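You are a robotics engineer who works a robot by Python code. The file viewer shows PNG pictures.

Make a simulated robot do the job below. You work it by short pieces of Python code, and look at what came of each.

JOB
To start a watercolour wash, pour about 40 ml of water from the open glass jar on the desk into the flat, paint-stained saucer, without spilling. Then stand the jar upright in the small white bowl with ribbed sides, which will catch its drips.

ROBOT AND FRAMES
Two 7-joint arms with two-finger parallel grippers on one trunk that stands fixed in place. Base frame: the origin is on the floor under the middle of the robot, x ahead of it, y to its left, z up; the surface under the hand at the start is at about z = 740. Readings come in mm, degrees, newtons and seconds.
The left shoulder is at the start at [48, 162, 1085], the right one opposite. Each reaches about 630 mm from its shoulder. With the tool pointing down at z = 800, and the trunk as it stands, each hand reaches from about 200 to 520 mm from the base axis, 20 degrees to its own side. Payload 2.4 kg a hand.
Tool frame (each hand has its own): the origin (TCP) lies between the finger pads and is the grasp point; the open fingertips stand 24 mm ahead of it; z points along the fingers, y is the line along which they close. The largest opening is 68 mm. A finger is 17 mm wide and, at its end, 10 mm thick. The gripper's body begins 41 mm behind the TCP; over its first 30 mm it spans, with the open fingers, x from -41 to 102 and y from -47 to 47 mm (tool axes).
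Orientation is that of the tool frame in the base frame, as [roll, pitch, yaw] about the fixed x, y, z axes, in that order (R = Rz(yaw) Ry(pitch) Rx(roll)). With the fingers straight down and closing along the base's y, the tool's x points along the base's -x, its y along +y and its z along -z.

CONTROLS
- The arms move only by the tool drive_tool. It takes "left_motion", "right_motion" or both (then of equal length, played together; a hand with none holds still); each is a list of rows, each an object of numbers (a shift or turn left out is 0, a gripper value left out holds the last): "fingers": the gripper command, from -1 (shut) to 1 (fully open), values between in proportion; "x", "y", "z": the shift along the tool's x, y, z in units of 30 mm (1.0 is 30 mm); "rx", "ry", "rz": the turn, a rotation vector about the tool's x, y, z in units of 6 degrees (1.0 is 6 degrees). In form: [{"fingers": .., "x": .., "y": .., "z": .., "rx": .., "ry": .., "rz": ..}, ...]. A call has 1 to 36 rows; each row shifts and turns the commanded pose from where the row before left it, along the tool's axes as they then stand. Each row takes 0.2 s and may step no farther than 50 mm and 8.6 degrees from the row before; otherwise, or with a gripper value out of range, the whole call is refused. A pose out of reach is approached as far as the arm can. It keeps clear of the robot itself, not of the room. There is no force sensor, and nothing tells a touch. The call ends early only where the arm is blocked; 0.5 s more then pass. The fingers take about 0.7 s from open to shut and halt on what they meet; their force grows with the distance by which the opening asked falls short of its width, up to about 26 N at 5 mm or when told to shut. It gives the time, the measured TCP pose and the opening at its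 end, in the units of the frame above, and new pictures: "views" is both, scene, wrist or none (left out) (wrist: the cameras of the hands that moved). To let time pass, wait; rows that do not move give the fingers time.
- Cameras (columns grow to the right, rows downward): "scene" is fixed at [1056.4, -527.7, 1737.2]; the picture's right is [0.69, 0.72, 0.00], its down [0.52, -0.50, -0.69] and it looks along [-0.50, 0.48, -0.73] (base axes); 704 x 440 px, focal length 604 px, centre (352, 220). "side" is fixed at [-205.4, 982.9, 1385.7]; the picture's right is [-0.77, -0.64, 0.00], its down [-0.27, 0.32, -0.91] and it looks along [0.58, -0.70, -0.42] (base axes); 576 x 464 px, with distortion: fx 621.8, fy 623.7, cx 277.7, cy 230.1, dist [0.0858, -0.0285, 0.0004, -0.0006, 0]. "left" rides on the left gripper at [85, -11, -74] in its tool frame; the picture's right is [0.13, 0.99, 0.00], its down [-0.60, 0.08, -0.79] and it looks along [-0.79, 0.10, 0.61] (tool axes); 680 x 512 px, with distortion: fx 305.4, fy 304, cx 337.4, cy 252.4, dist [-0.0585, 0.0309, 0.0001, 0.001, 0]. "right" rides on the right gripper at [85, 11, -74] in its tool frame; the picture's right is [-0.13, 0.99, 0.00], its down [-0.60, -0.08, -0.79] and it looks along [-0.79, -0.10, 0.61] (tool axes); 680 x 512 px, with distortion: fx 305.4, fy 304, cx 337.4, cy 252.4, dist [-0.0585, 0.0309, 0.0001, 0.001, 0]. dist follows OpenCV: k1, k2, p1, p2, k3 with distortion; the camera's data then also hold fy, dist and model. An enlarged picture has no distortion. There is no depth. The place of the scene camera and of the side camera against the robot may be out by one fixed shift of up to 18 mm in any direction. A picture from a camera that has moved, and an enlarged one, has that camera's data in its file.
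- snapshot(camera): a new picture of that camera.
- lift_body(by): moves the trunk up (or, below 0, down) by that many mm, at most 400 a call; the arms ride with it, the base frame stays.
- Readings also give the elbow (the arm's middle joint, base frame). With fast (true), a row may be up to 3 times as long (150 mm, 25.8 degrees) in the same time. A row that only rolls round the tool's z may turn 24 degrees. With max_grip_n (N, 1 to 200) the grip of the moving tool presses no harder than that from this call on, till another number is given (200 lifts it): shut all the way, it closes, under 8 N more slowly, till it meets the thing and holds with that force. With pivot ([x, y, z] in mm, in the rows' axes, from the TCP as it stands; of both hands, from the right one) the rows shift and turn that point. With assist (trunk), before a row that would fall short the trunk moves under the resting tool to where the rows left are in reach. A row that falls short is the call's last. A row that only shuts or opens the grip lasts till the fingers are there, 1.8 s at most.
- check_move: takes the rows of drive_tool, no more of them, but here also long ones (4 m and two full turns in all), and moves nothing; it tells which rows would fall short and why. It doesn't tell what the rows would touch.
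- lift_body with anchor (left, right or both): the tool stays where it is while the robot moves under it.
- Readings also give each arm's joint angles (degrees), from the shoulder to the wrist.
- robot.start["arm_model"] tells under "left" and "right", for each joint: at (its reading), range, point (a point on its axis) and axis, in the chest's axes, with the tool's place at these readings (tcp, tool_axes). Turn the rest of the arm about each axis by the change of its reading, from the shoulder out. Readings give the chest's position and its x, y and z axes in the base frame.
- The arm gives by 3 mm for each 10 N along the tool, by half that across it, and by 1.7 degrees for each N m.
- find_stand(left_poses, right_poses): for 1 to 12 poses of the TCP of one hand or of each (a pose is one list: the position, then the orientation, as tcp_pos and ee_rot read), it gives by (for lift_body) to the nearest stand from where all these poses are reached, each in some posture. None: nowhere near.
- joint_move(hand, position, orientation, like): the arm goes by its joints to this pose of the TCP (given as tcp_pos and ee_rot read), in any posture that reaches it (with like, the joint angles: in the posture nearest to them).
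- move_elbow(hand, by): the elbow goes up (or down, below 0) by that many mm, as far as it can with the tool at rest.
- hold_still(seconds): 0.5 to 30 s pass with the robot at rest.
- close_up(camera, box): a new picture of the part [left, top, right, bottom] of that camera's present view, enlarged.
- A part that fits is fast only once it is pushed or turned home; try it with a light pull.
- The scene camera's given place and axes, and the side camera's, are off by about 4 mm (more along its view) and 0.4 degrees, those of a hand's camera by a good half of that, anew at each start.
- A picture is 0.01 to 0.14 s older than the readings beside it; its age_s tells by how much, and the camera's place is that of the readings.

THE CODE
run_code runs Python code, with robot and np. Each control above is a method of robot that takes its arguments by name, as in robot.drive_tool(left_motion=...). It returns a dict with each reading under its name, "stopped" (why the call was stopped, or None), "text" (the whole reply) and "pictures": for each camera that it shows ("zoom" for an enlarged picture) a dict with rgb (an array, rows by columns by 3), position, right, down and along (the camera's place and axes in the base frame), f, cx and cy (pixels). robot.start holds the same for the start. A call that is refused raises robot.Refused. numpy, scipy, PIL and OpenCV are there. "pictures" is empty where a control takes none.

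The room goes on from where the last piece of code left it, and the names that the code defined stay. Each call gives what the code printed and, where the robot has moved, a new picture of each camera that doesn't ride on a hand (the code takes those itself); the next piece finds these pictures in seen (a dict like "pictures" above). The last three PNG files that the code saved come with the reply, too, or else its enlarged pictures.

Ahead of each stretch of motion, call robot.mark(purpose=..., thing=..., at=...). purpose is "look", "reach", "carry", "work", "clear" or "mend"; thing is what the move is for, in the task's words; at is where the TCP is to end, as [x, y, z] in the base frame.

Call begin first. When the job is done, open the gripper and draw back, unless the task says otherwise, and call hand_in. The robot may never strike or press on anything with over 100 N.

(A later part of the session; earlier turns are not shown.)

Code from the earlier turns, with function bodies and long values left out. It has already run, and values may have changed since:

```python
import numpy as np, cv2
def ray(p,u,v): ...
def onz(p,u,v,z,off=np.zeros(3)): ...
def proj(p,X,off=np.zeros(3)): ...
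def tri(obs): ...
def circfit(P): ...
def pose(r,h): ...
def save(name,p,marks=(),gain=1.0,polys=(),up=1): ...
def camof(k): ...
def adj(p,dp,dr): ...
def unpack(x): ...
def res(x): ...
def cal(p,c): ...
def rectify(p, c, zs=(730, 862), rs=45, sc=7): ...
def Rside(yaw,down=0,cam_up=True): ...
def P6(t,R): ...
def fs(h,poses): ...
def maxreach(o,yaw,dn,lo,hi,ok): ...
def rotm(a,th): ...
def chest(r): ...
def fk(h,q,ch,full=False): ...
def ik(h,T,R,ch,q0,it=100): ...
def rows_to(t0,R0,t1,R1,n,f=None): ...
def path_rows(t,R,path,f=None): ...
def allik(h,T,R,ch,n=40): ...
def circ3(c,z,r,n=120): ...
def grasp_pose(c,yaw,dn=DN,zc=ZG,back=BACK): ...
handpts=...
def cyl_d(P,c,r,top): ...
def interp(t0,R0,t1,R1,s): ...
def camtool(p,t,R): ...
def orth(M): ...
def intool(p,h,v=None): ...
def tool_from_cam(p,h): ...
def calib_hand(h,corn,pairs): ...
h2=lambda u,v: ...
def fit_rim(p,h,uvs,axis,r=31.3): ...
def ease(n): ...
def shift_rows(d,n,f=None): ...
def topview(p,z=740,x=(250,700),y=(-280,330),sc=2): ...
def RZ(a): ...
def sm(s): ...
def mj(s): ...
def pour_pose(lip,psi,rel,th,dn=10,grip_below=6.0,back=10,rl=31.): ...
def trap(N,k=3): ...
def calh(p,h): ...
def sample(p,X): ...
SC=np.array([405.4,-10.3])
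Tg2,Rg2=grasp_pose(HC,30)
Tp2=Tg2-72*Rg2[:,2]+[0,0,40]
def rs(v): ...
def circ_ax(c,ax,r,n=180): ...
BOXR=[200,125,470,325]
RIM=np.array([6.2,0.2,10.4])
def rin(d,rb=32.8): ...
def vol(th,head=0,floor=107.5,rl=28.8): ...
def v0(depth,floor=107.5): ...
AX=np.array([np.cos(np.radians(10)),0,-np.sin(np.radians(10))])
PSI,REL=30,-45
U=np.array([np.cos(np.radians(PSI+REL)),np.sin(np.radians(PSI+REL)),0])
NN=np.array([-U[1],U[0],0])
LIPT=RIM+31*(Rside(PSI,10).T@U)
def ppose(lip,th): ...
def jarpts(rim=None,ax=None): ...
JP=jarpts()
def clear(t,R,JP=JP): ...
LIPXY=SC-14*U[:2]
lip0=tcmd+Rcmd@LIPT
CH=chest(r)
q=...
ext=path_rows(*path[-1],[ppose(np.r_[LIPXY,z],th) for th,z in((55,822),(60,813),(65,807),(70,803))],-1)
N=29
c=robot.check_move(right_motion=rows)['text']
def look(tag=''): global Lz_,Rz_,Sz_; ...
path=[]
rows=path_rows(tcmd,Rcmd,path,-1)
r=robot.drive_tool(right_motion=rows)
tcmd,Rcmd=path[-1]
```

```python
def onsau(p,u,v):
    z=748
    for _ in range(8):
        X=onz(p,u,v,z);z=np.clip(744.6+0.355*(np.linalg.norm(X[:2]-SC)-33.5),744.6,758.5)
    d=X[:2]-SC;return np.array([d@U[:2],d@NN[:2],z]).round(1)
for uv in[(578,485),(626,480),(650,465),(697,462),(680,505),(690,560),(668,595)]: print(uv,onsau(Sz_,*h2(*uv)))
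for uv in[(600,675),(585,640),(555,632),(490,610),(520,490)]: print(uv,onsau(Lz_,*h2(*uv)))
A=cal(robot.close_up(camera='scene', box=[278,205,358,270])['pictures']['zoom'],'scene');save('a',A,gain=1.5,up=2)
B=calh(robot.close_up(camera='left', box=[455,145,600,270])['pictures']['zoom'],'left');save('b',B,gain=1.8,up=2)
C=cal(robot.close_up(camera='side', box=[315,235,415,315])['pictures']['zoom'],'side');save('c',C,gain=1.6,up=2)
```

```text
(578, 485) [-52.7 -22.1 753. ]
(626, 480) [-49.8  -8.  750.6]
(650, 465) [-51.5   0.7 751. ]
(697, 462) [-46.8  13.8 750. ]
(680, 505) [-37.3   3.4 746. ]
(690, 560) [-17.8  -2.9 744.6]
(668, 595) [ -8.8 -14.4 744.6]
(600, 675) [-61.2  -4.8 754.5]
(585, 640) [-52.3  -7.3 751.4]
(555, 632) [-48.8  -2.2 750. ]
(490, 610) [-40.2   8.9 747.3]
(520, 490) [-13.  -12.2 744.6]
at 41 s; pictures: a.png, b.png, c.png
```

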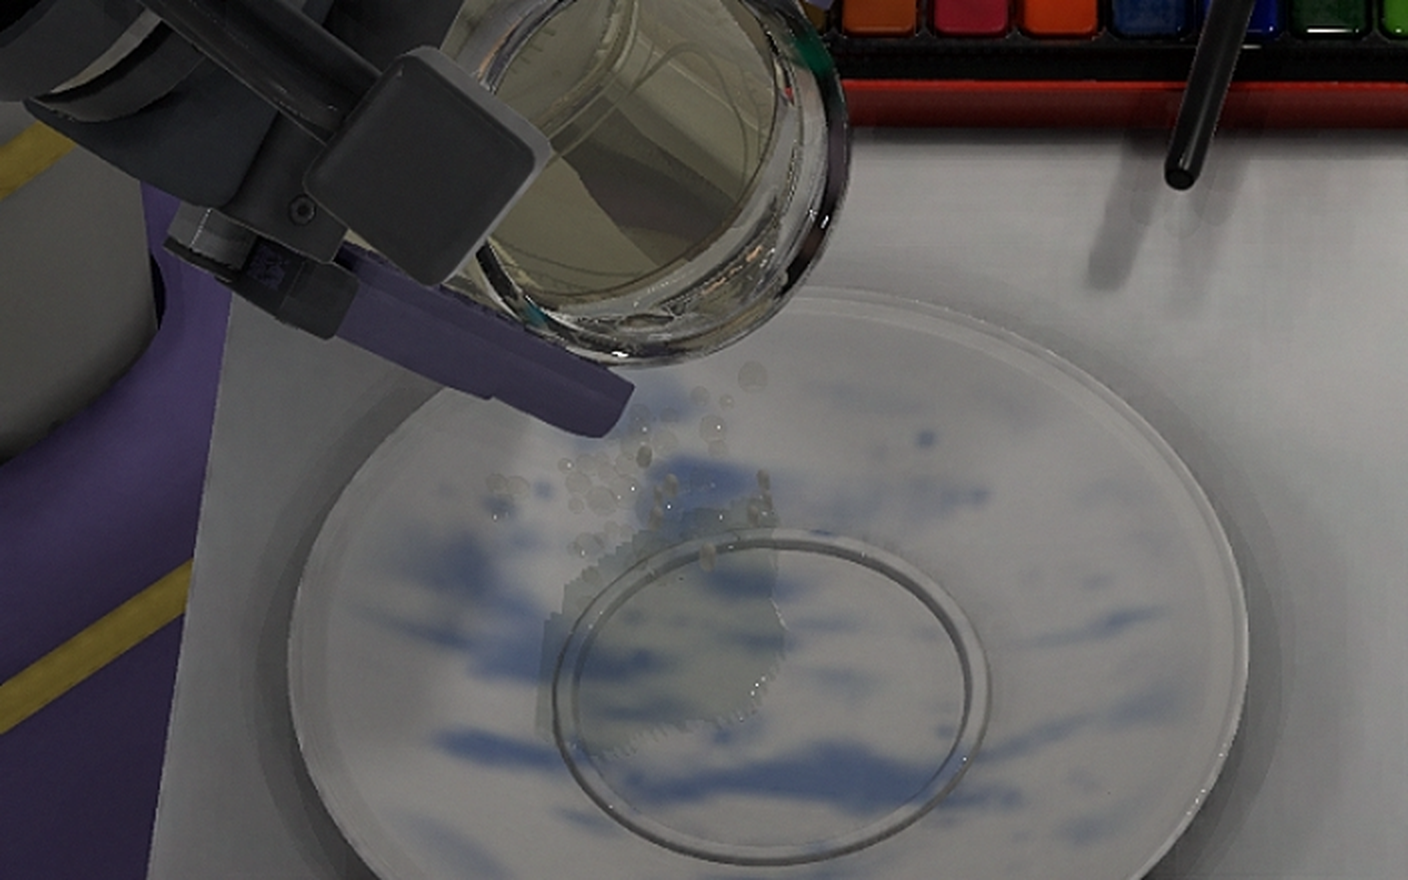

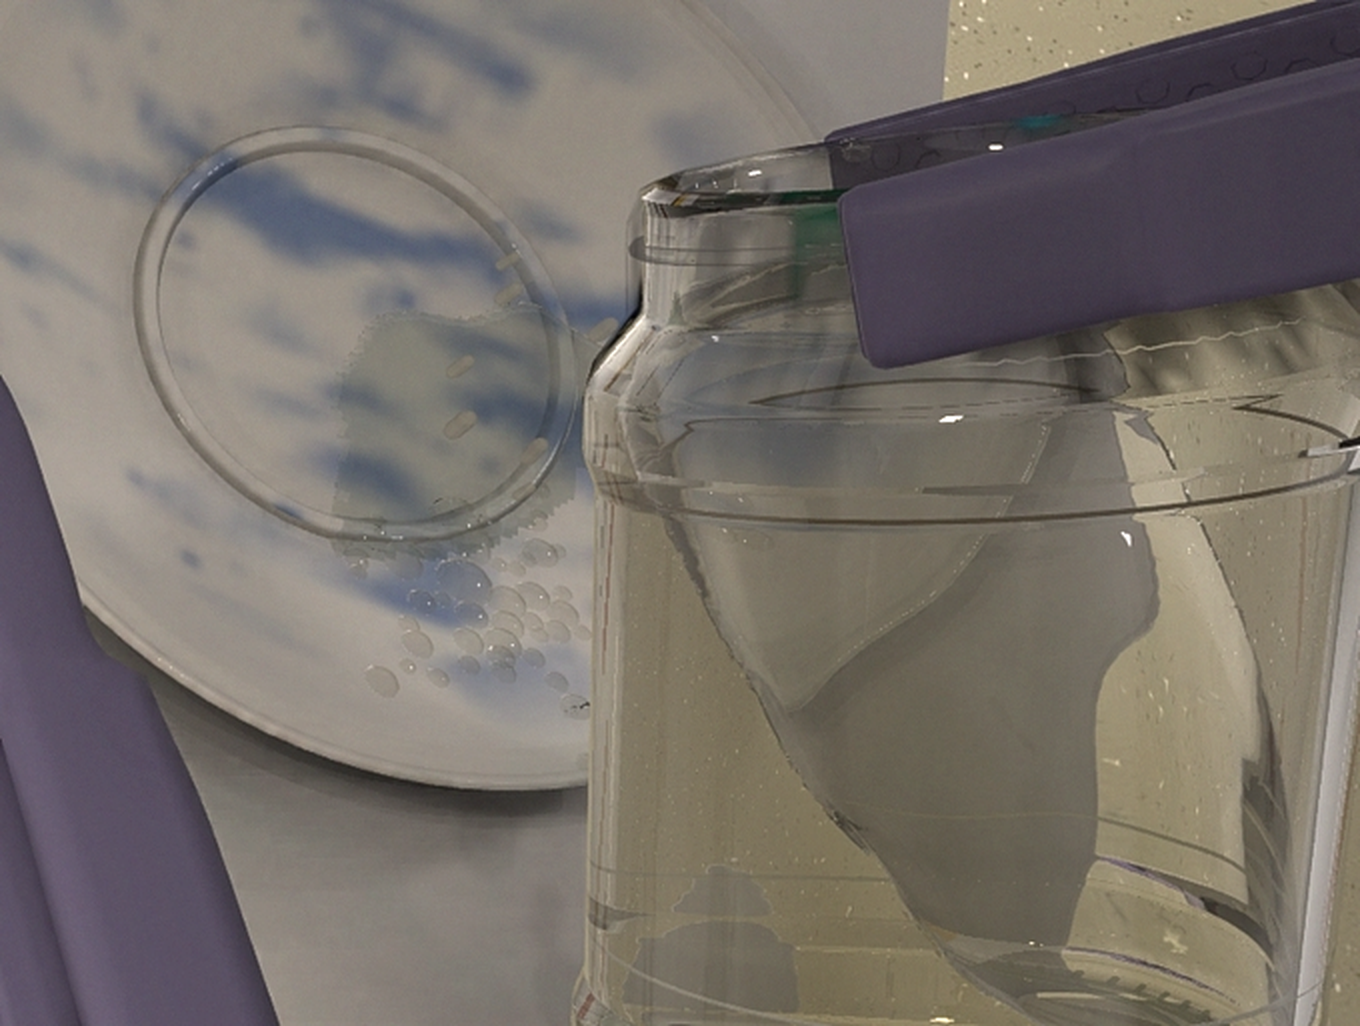

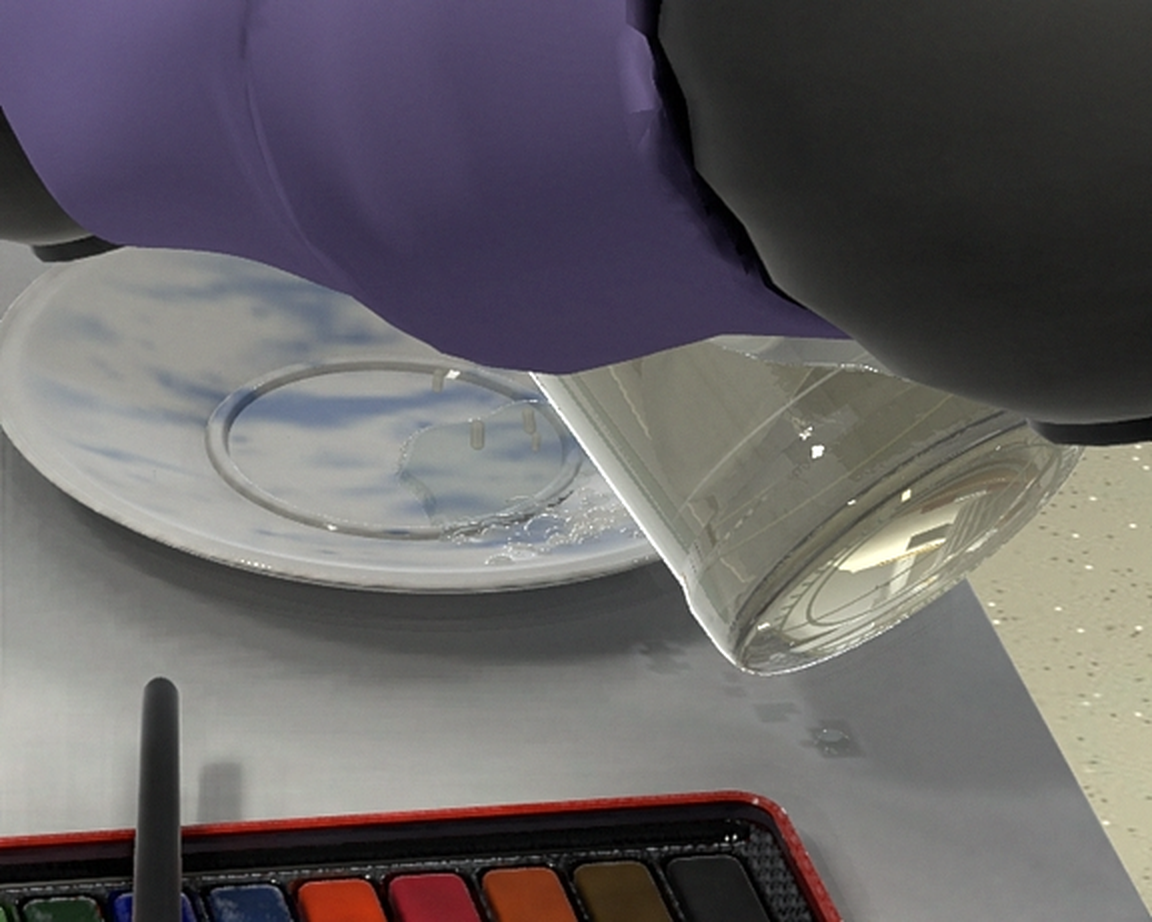

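```python
def zfor(a,th,cl=8.5):
    z=800.
    while min(clear(*ppose(np.r_[SC+a*U[:2],z],th))[:3])<cl: z+=1
    return z
z60,z64=zfor(14,60),zfor(14,64);print(z60,z64)
path=[]
for i in range(1,16):
    a=-14+28*sm(i/6);th=60+4*np.clip((i-4)/11,0,1)
    z=814+(z60-814)*sm(i/4.5)+(z64-z60)*(th-60)/4
    path.append(ppose(np.r_[SC+a*U[:2],z],th))
cl=[min(clear(*p_)[:3]) for p_ in path];print(cl)
assert min(cl)>7
rows=path_rows(tcmd,Rcmd,path,-1)
r=robot.drive_tool(right_motion=rows);tcmd,Rcmd=path[-1];print(r['time_s'],r['right_tcp_pos'],r['right_ee_rot'],r['stopped'])
def look2():
    global A,B,C
    A=cal(robot.close_up(camera='scene', box=[278,205,368,290])['pictures']['zoom'],'scene')
    B=calh(robot.close_up(camera='left', box=[420,110,600,270])['pictures']['zoom'],'left')
    C=cal(robot.close_up(camera='side', box=[310,235,410,315])['pictures']['zoom'],'side')
    rings=[circ3(SC,744.6+0.355*(r_-33.5),r_,60) for r_ in(52.8,)]
    save('a',A,gain=1.5,up=2,polys=[proj(A,g) for g in rings]);save('b',B,gain=1.8,up=2,polys=[proj(B,g) for g in rings]);save('c',C,gain=1.6,up=2)
look2()
```

```text
826.0 816.0
[np.float64(13.8), np.float64(13.9), np.float64(13.1), np.float64(12.5), np.float64(10.1), np.float64(8.6), np.float64(8.7), np.float64(8.7), np.float64(8.9), np.float64(9.0), np.float64(9.1), np.float64(9.3), np.float64(9.4), np.float64(9.1), np.float64(8.7)]
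44.4 [397.2, -15.8, 849.0] [-138.0, -18.6, -7.6] None
at 45 s; pictures: scene, side, a.png, b.png, c.png
```

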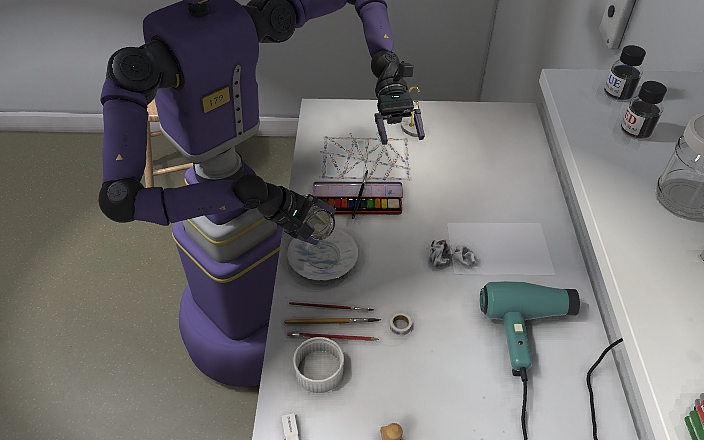

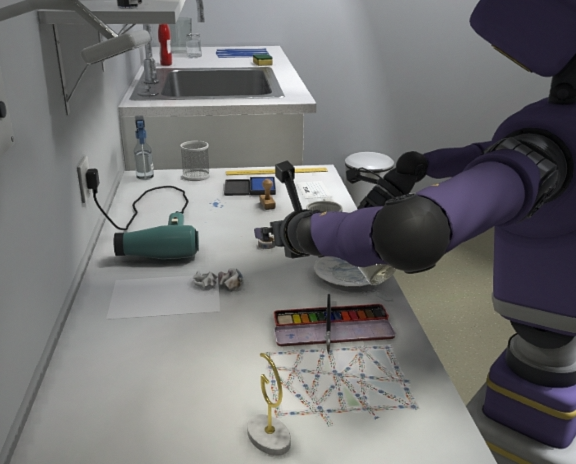

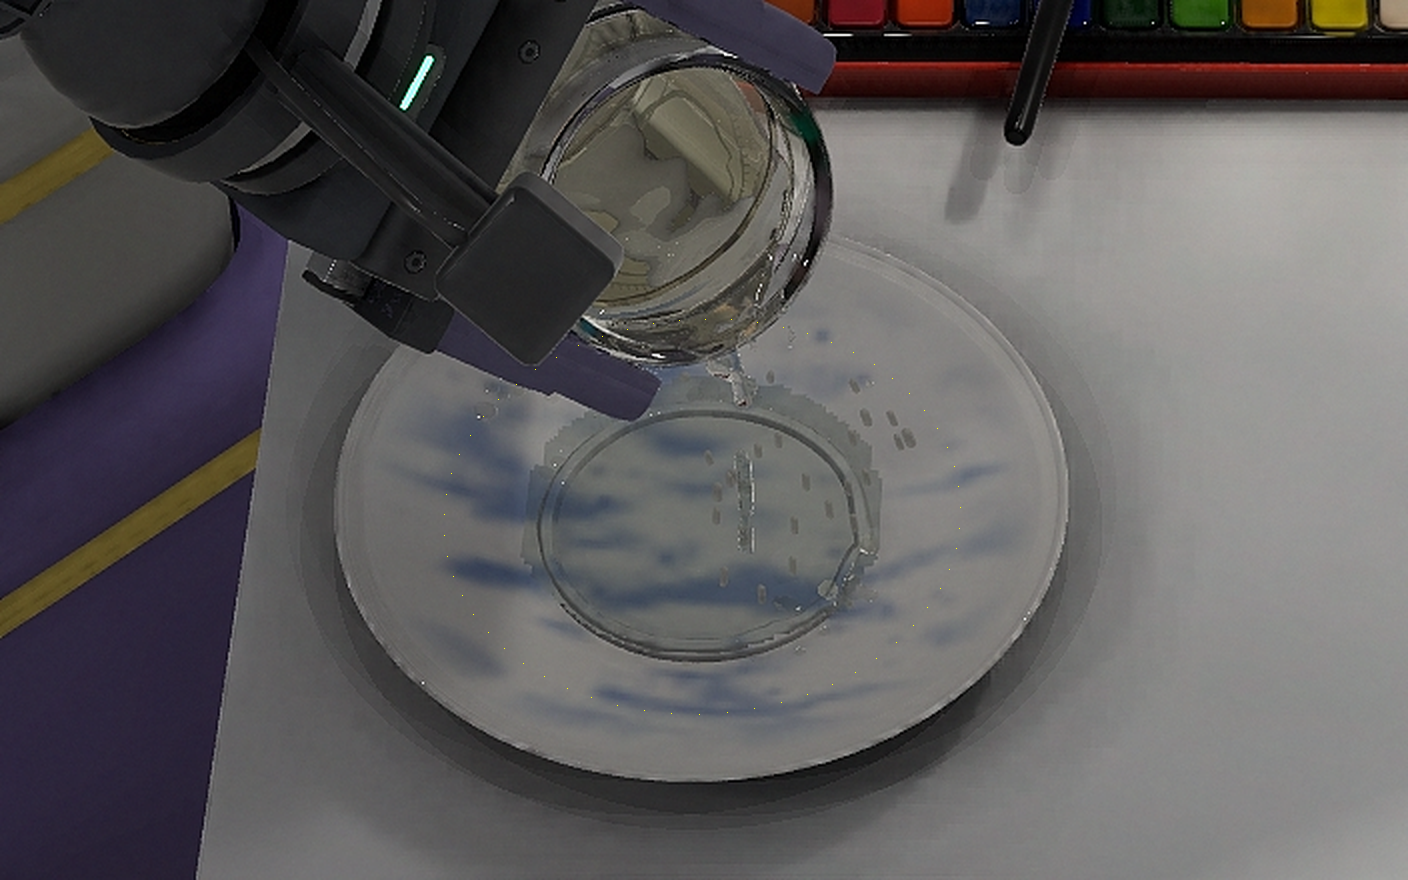

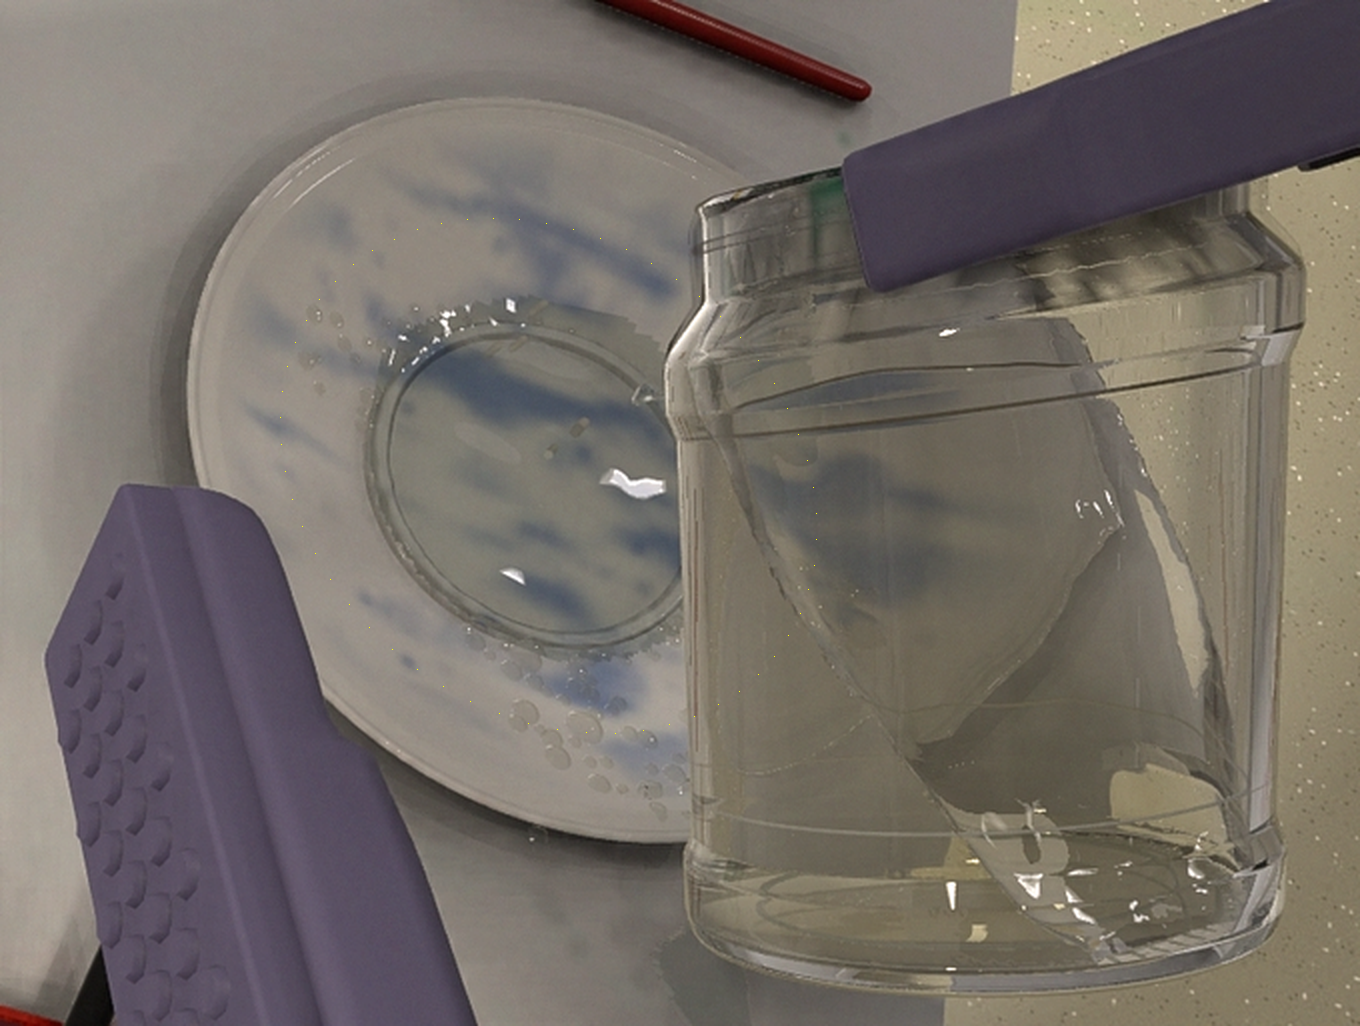

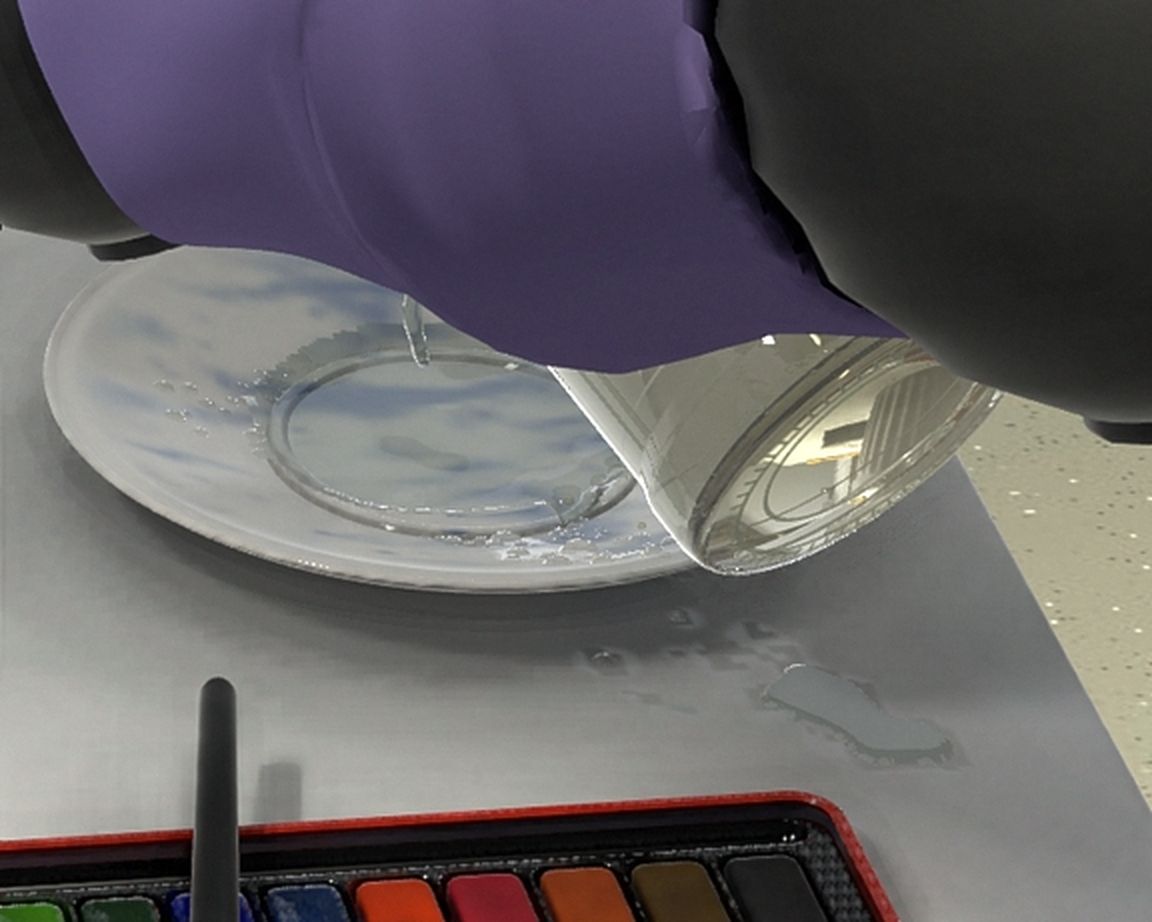

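```python
C_old=C
look2()
for uv in[(765,700),(795,665),(870,690),(950,740),(900,765),(850,740),(600,657),(680,615),(755,630)]:
    X=onz(C_old,*h2(*uv),739.5);d=X[:2]-SC;print(uv,np.array([d@U[:2],d@NN[:2]]).round(1))
t,R=tool_from_cam(robot.snapshot(camera='right')['pictures']['right'],'right');P=t+JP@R.T;P=P[np.argmin(P[:,2])];print('corner',(P[:2]-SC)@U[:2],(P[:2]-SC)@NN[:2],P[2],np.degrees(np.arccos((R@AX)[2])))
```

```text
(765, 700) [-91.2   8.8]
(795, 665) [-85.6  -3.7]
(870, 690) [-99.2  -8.4]
(950, 740) [-119.2   -7.8]
(900, 765) [-120.2    5. ]
(850, 740) [-109.3    6.2]
(600, 657) [-63.9  22.2]
(680, 615) [-61.3   0.8]
(755, 630) [-72.7  -6.4]
corner -83.81222921566787 -0.6211069383151885 759.8398451372634 64.00280704153191
at 51 s; pictures: a.png, b.png, c.png
```

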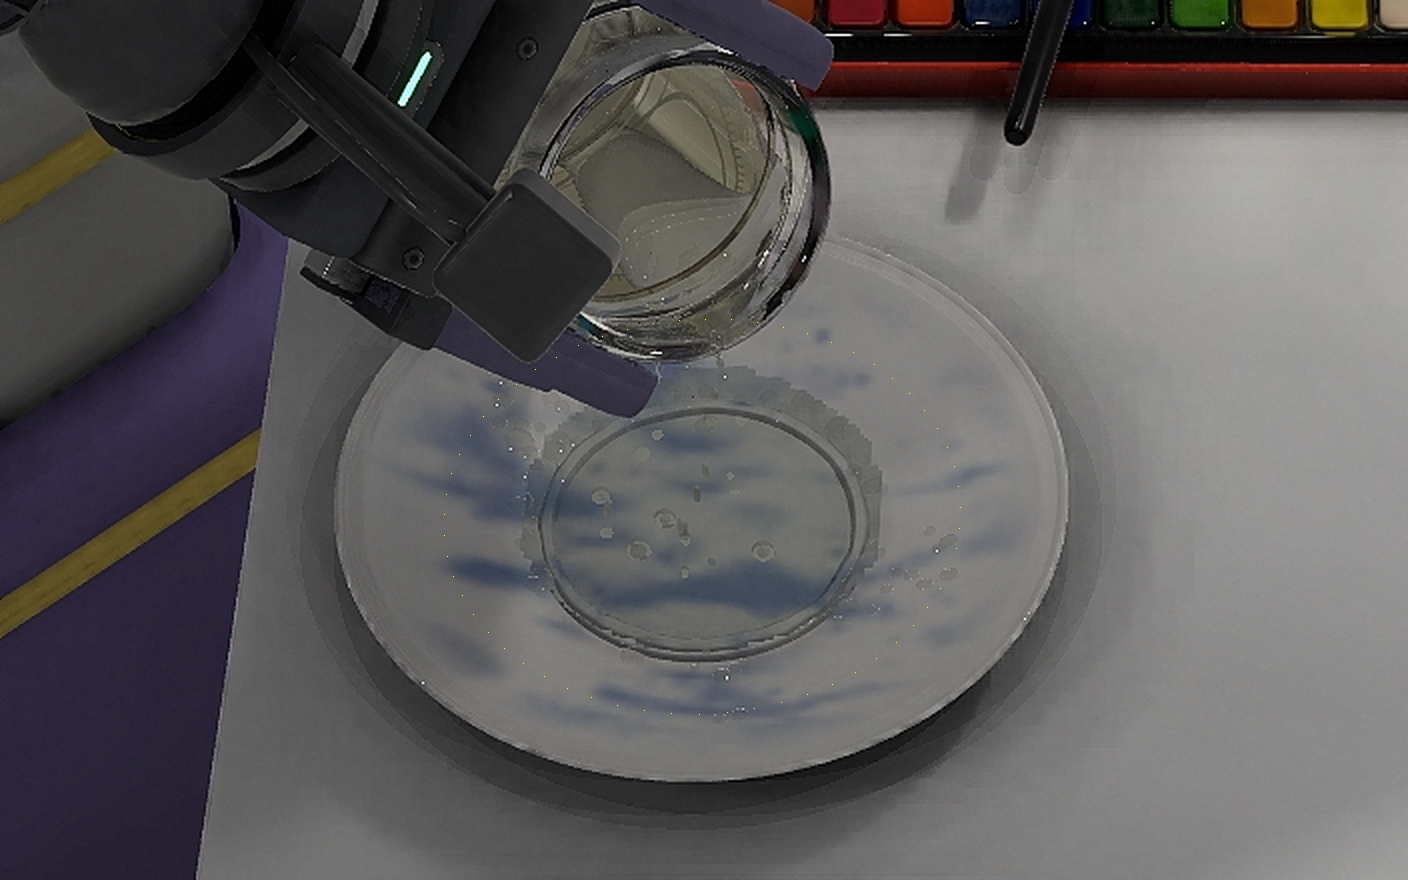

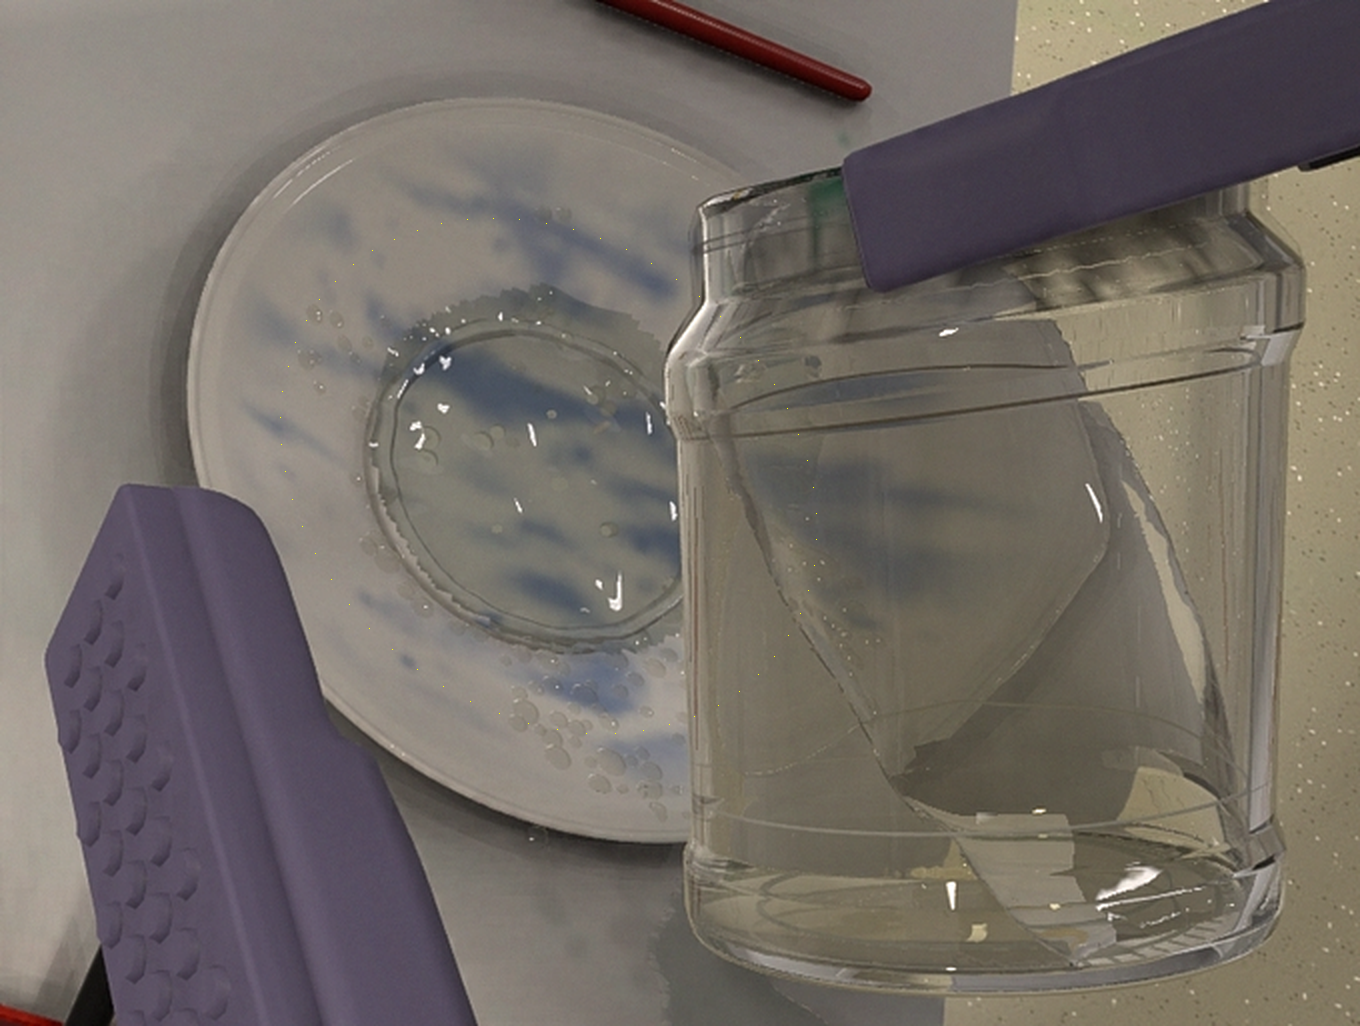

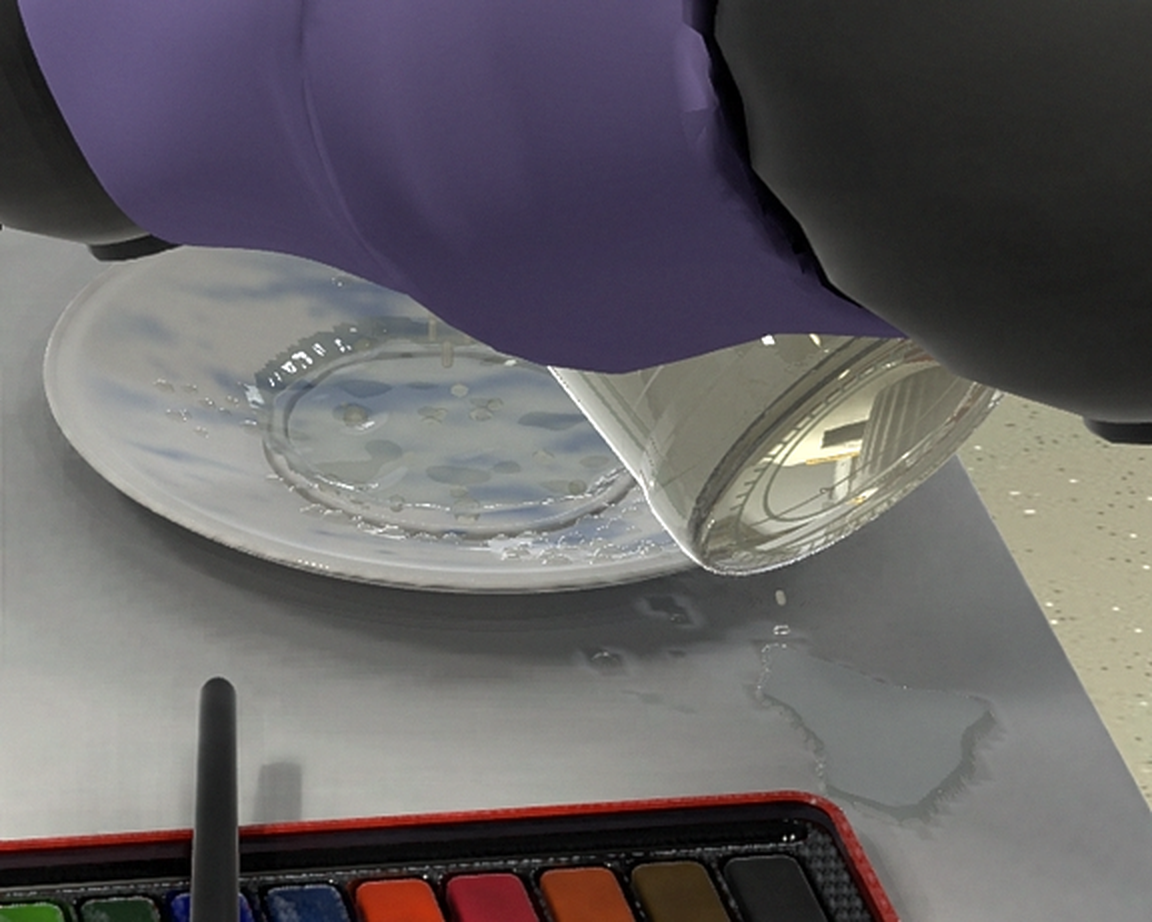

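```python
def zl(th,cl=7): t_=np.radians(th);return 758.6+113.4*np.cos(t_)+5.4*np.sin(t_)+cl
path=[ppose(np.r_[SC+a*U[:2],z],th) for a,th,z in((18,63,821),(26,61,826),(34,58.5,830),(39,56.5,833),(40,56,833.5))]
rows=path_rows(tcmd,Rcmd,path,-1)
robot.mark(purpose='mend',thing='open glass jar: stop the drip beside the saucer',at=[float(v) for v in path[-1][0]])
r=robot.drive_tool(right_motion=rows);tcmd,Rcmd=path[-1];print(r['time_s'],r['right_tcp_pos'],r['right_ee_rot'],r['stopped'])
look2()
```

```text
52.7 [416.7, -21.9, 863.4] [-139.0, -26.5, -7.0] None
at 53 s; pictures: scene, side, a.png, b.png, c.png
```

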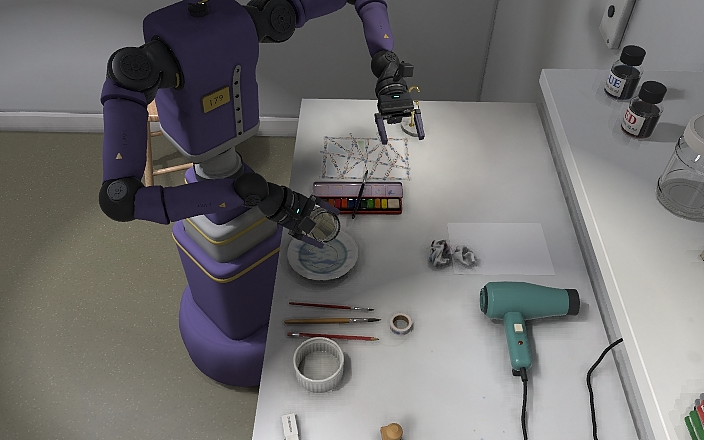

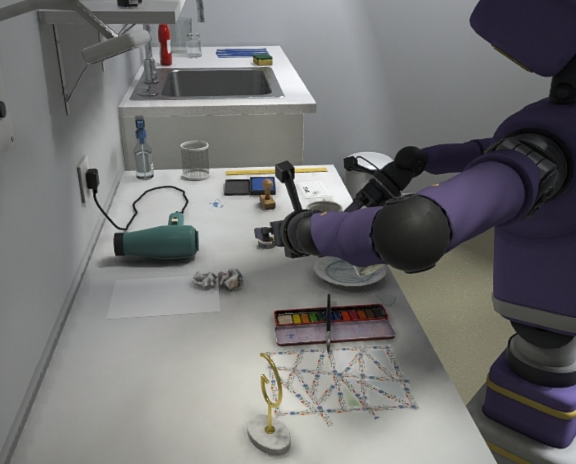

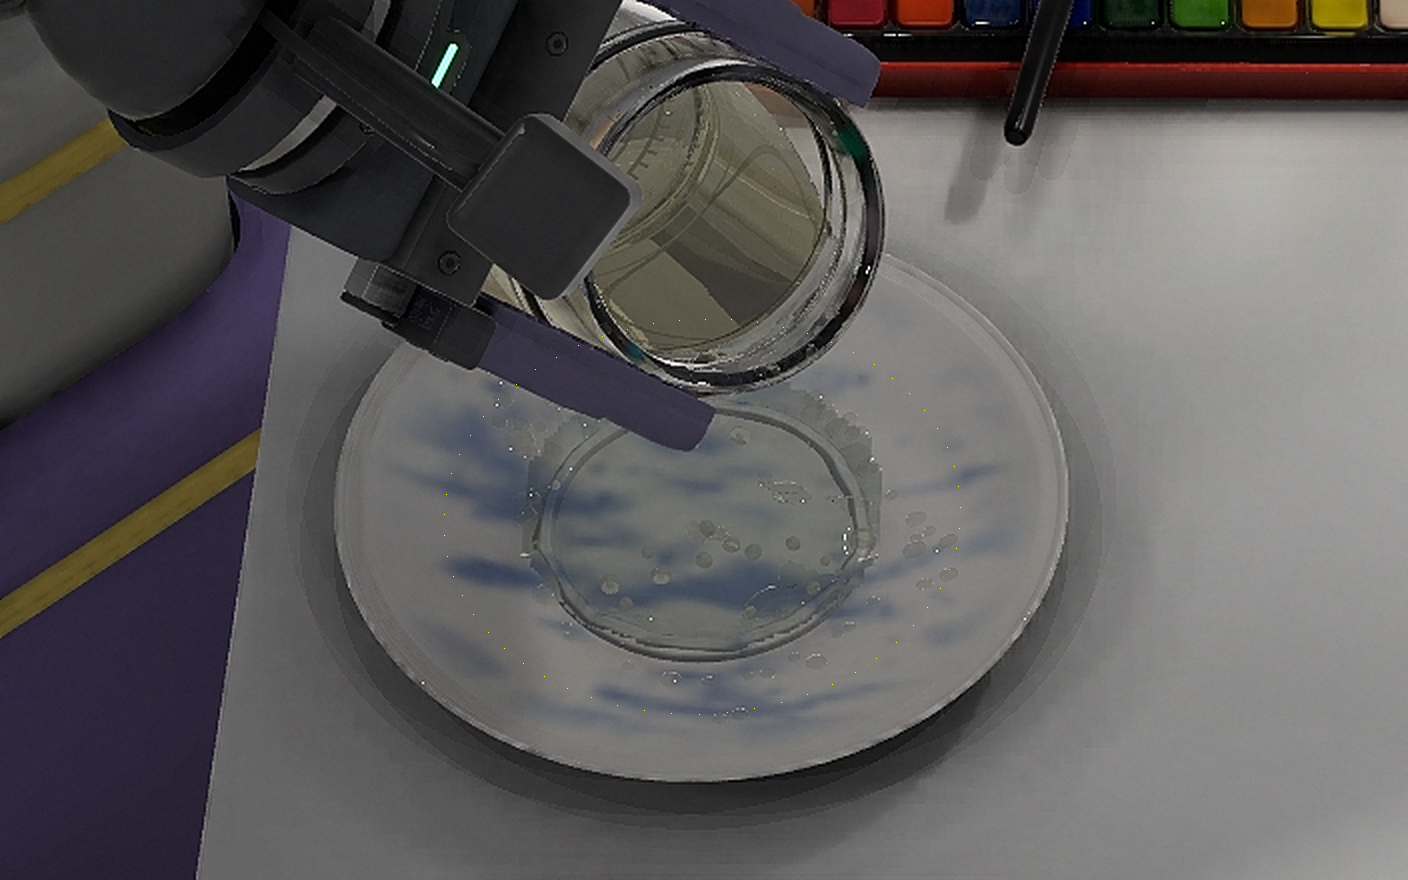

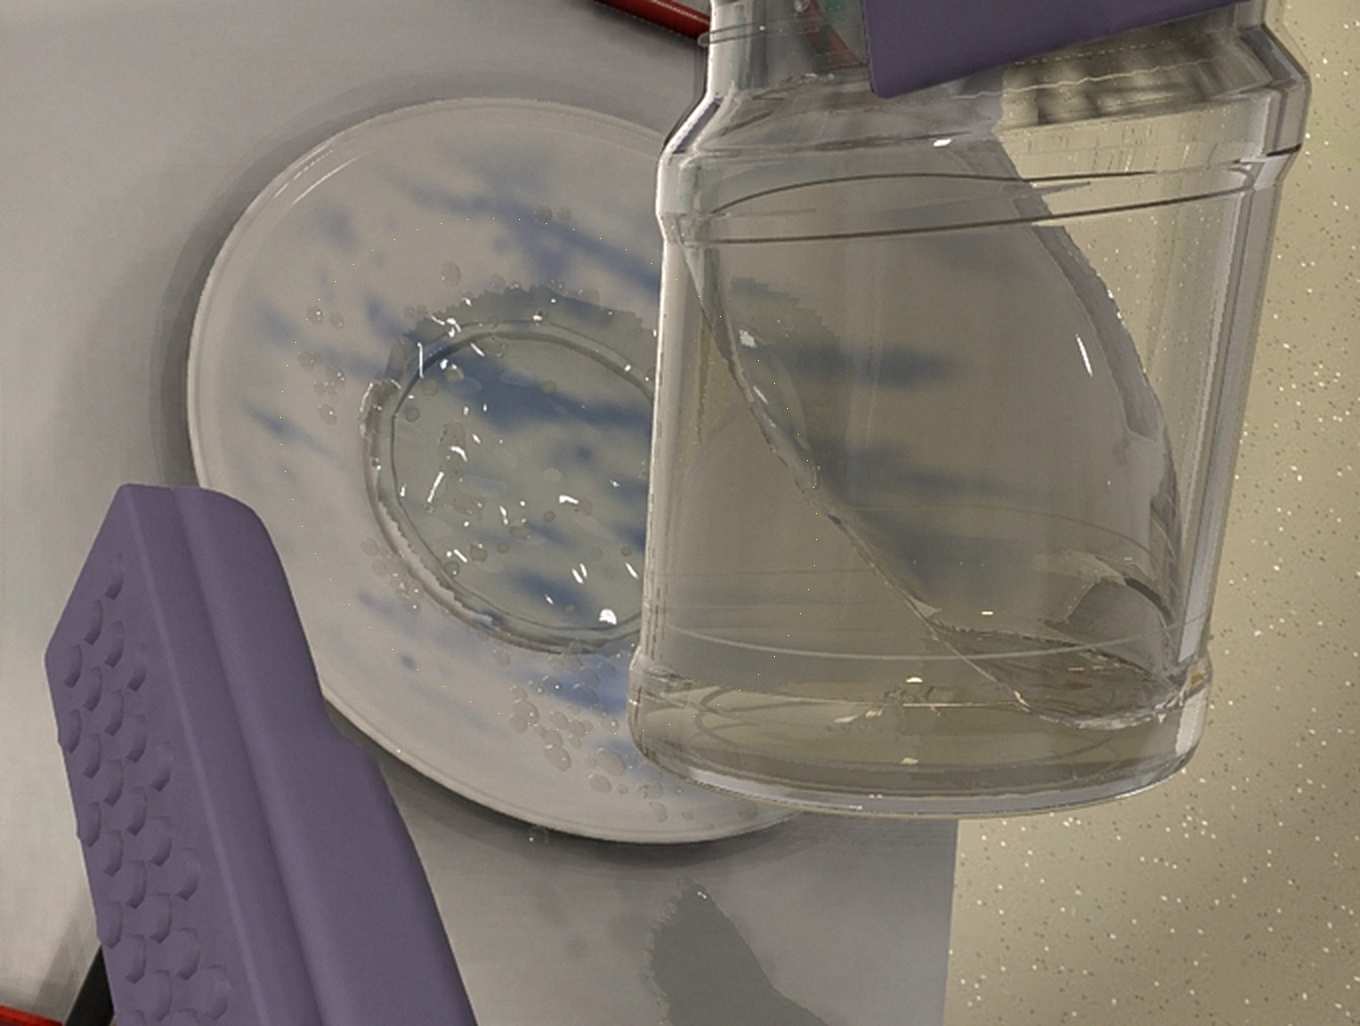

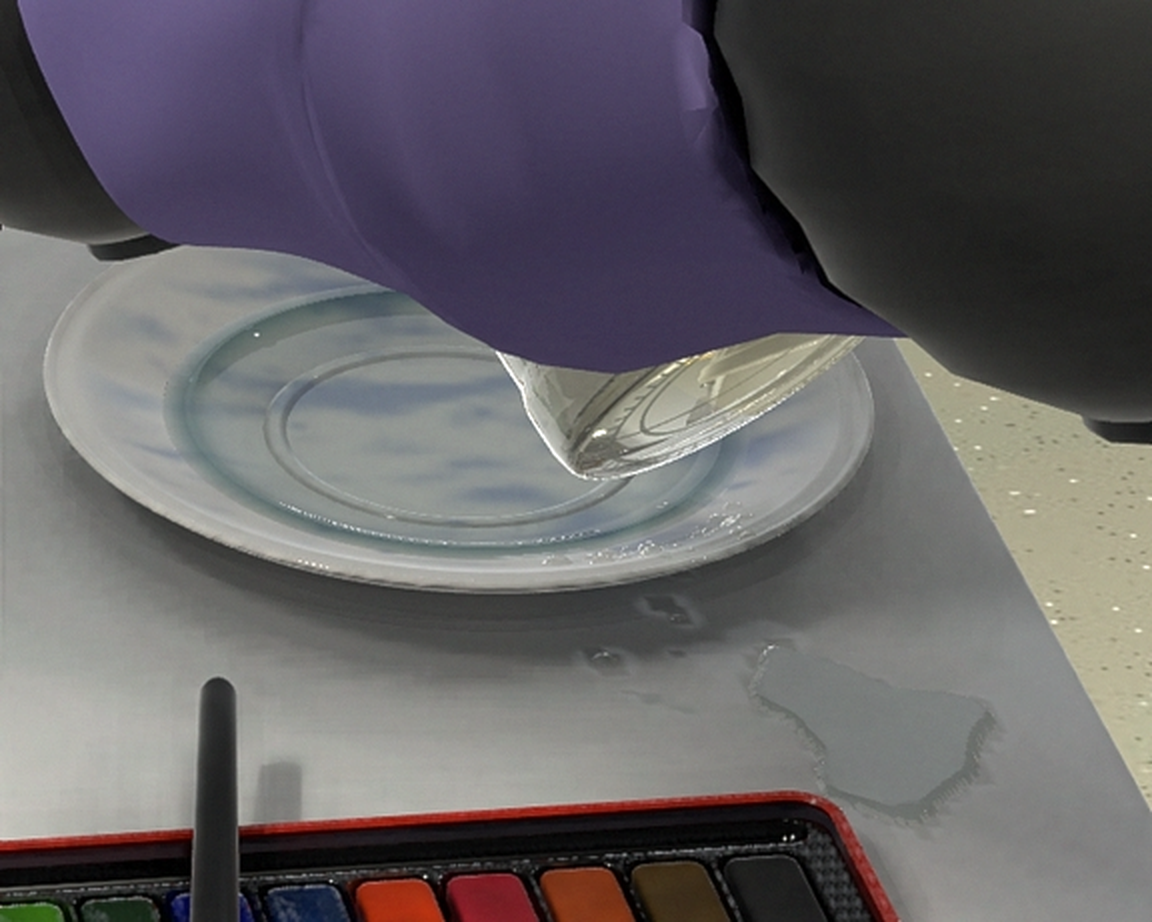

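```python
A=cal(robot.close_up(camera='scene', box=[283,215,363,285])['pictures']['zoom'],'scene')
B=calh(robot.close_up(camera='left', box=[420,110,600,270])['pictures']['zoom'],'left')
D=calh(robot.close_up(camera='left', box=[470,215,600,315])['pictures']['zoom'],'left')
rings=[circ3(SC,744.6+0.355*(r_-33.5),r_,90) for r_ in(52.8,)]
save('a',A,gain=1.5,up=2,polys=[proj(A,g) for g in rings]);save('b',B,gain=1.8,up=2,polys=[proj(B,g) for g in rings]);save('c',D,gain=1.8,up=2)
P=np.array([onz(C,*h2(*uv),739.8)[:2] for uv in[(770,645),(830,655),(880,685),(950,692),(992,712),(965,765),(920,812),(870,805),(825,785),(815,740),(755,690)]])
print('patch area',0.5*abs(np.dot(P[:,0],np.roll(P[:,1],1))-np.dot(P[:,1],np.roll(P[:,0],1))),P.mean(0))
for uv in[(165,410),(200,348),(290,305),(380,288),(200,475),(300,525),(450,550),(600,537),(700,495)]:
    d=onsau(C,*h2(*uv));print(uv,np.hypot(d[0],d[1]).round(1))
```

```text
patch area 1242.7171715750774 [301.065  17.997]
(165, 410) 52.8
(200, 348) 52.2
(290, 305) 51.9
(380, 288) 51.8
(200, 475) 52.6
(300, 525) 48.5
(450, 550) 42.2
(600, 537) 43.9
(700, 495) 48.5
at 56 s; pictures: a.png, b.png, c.png
```

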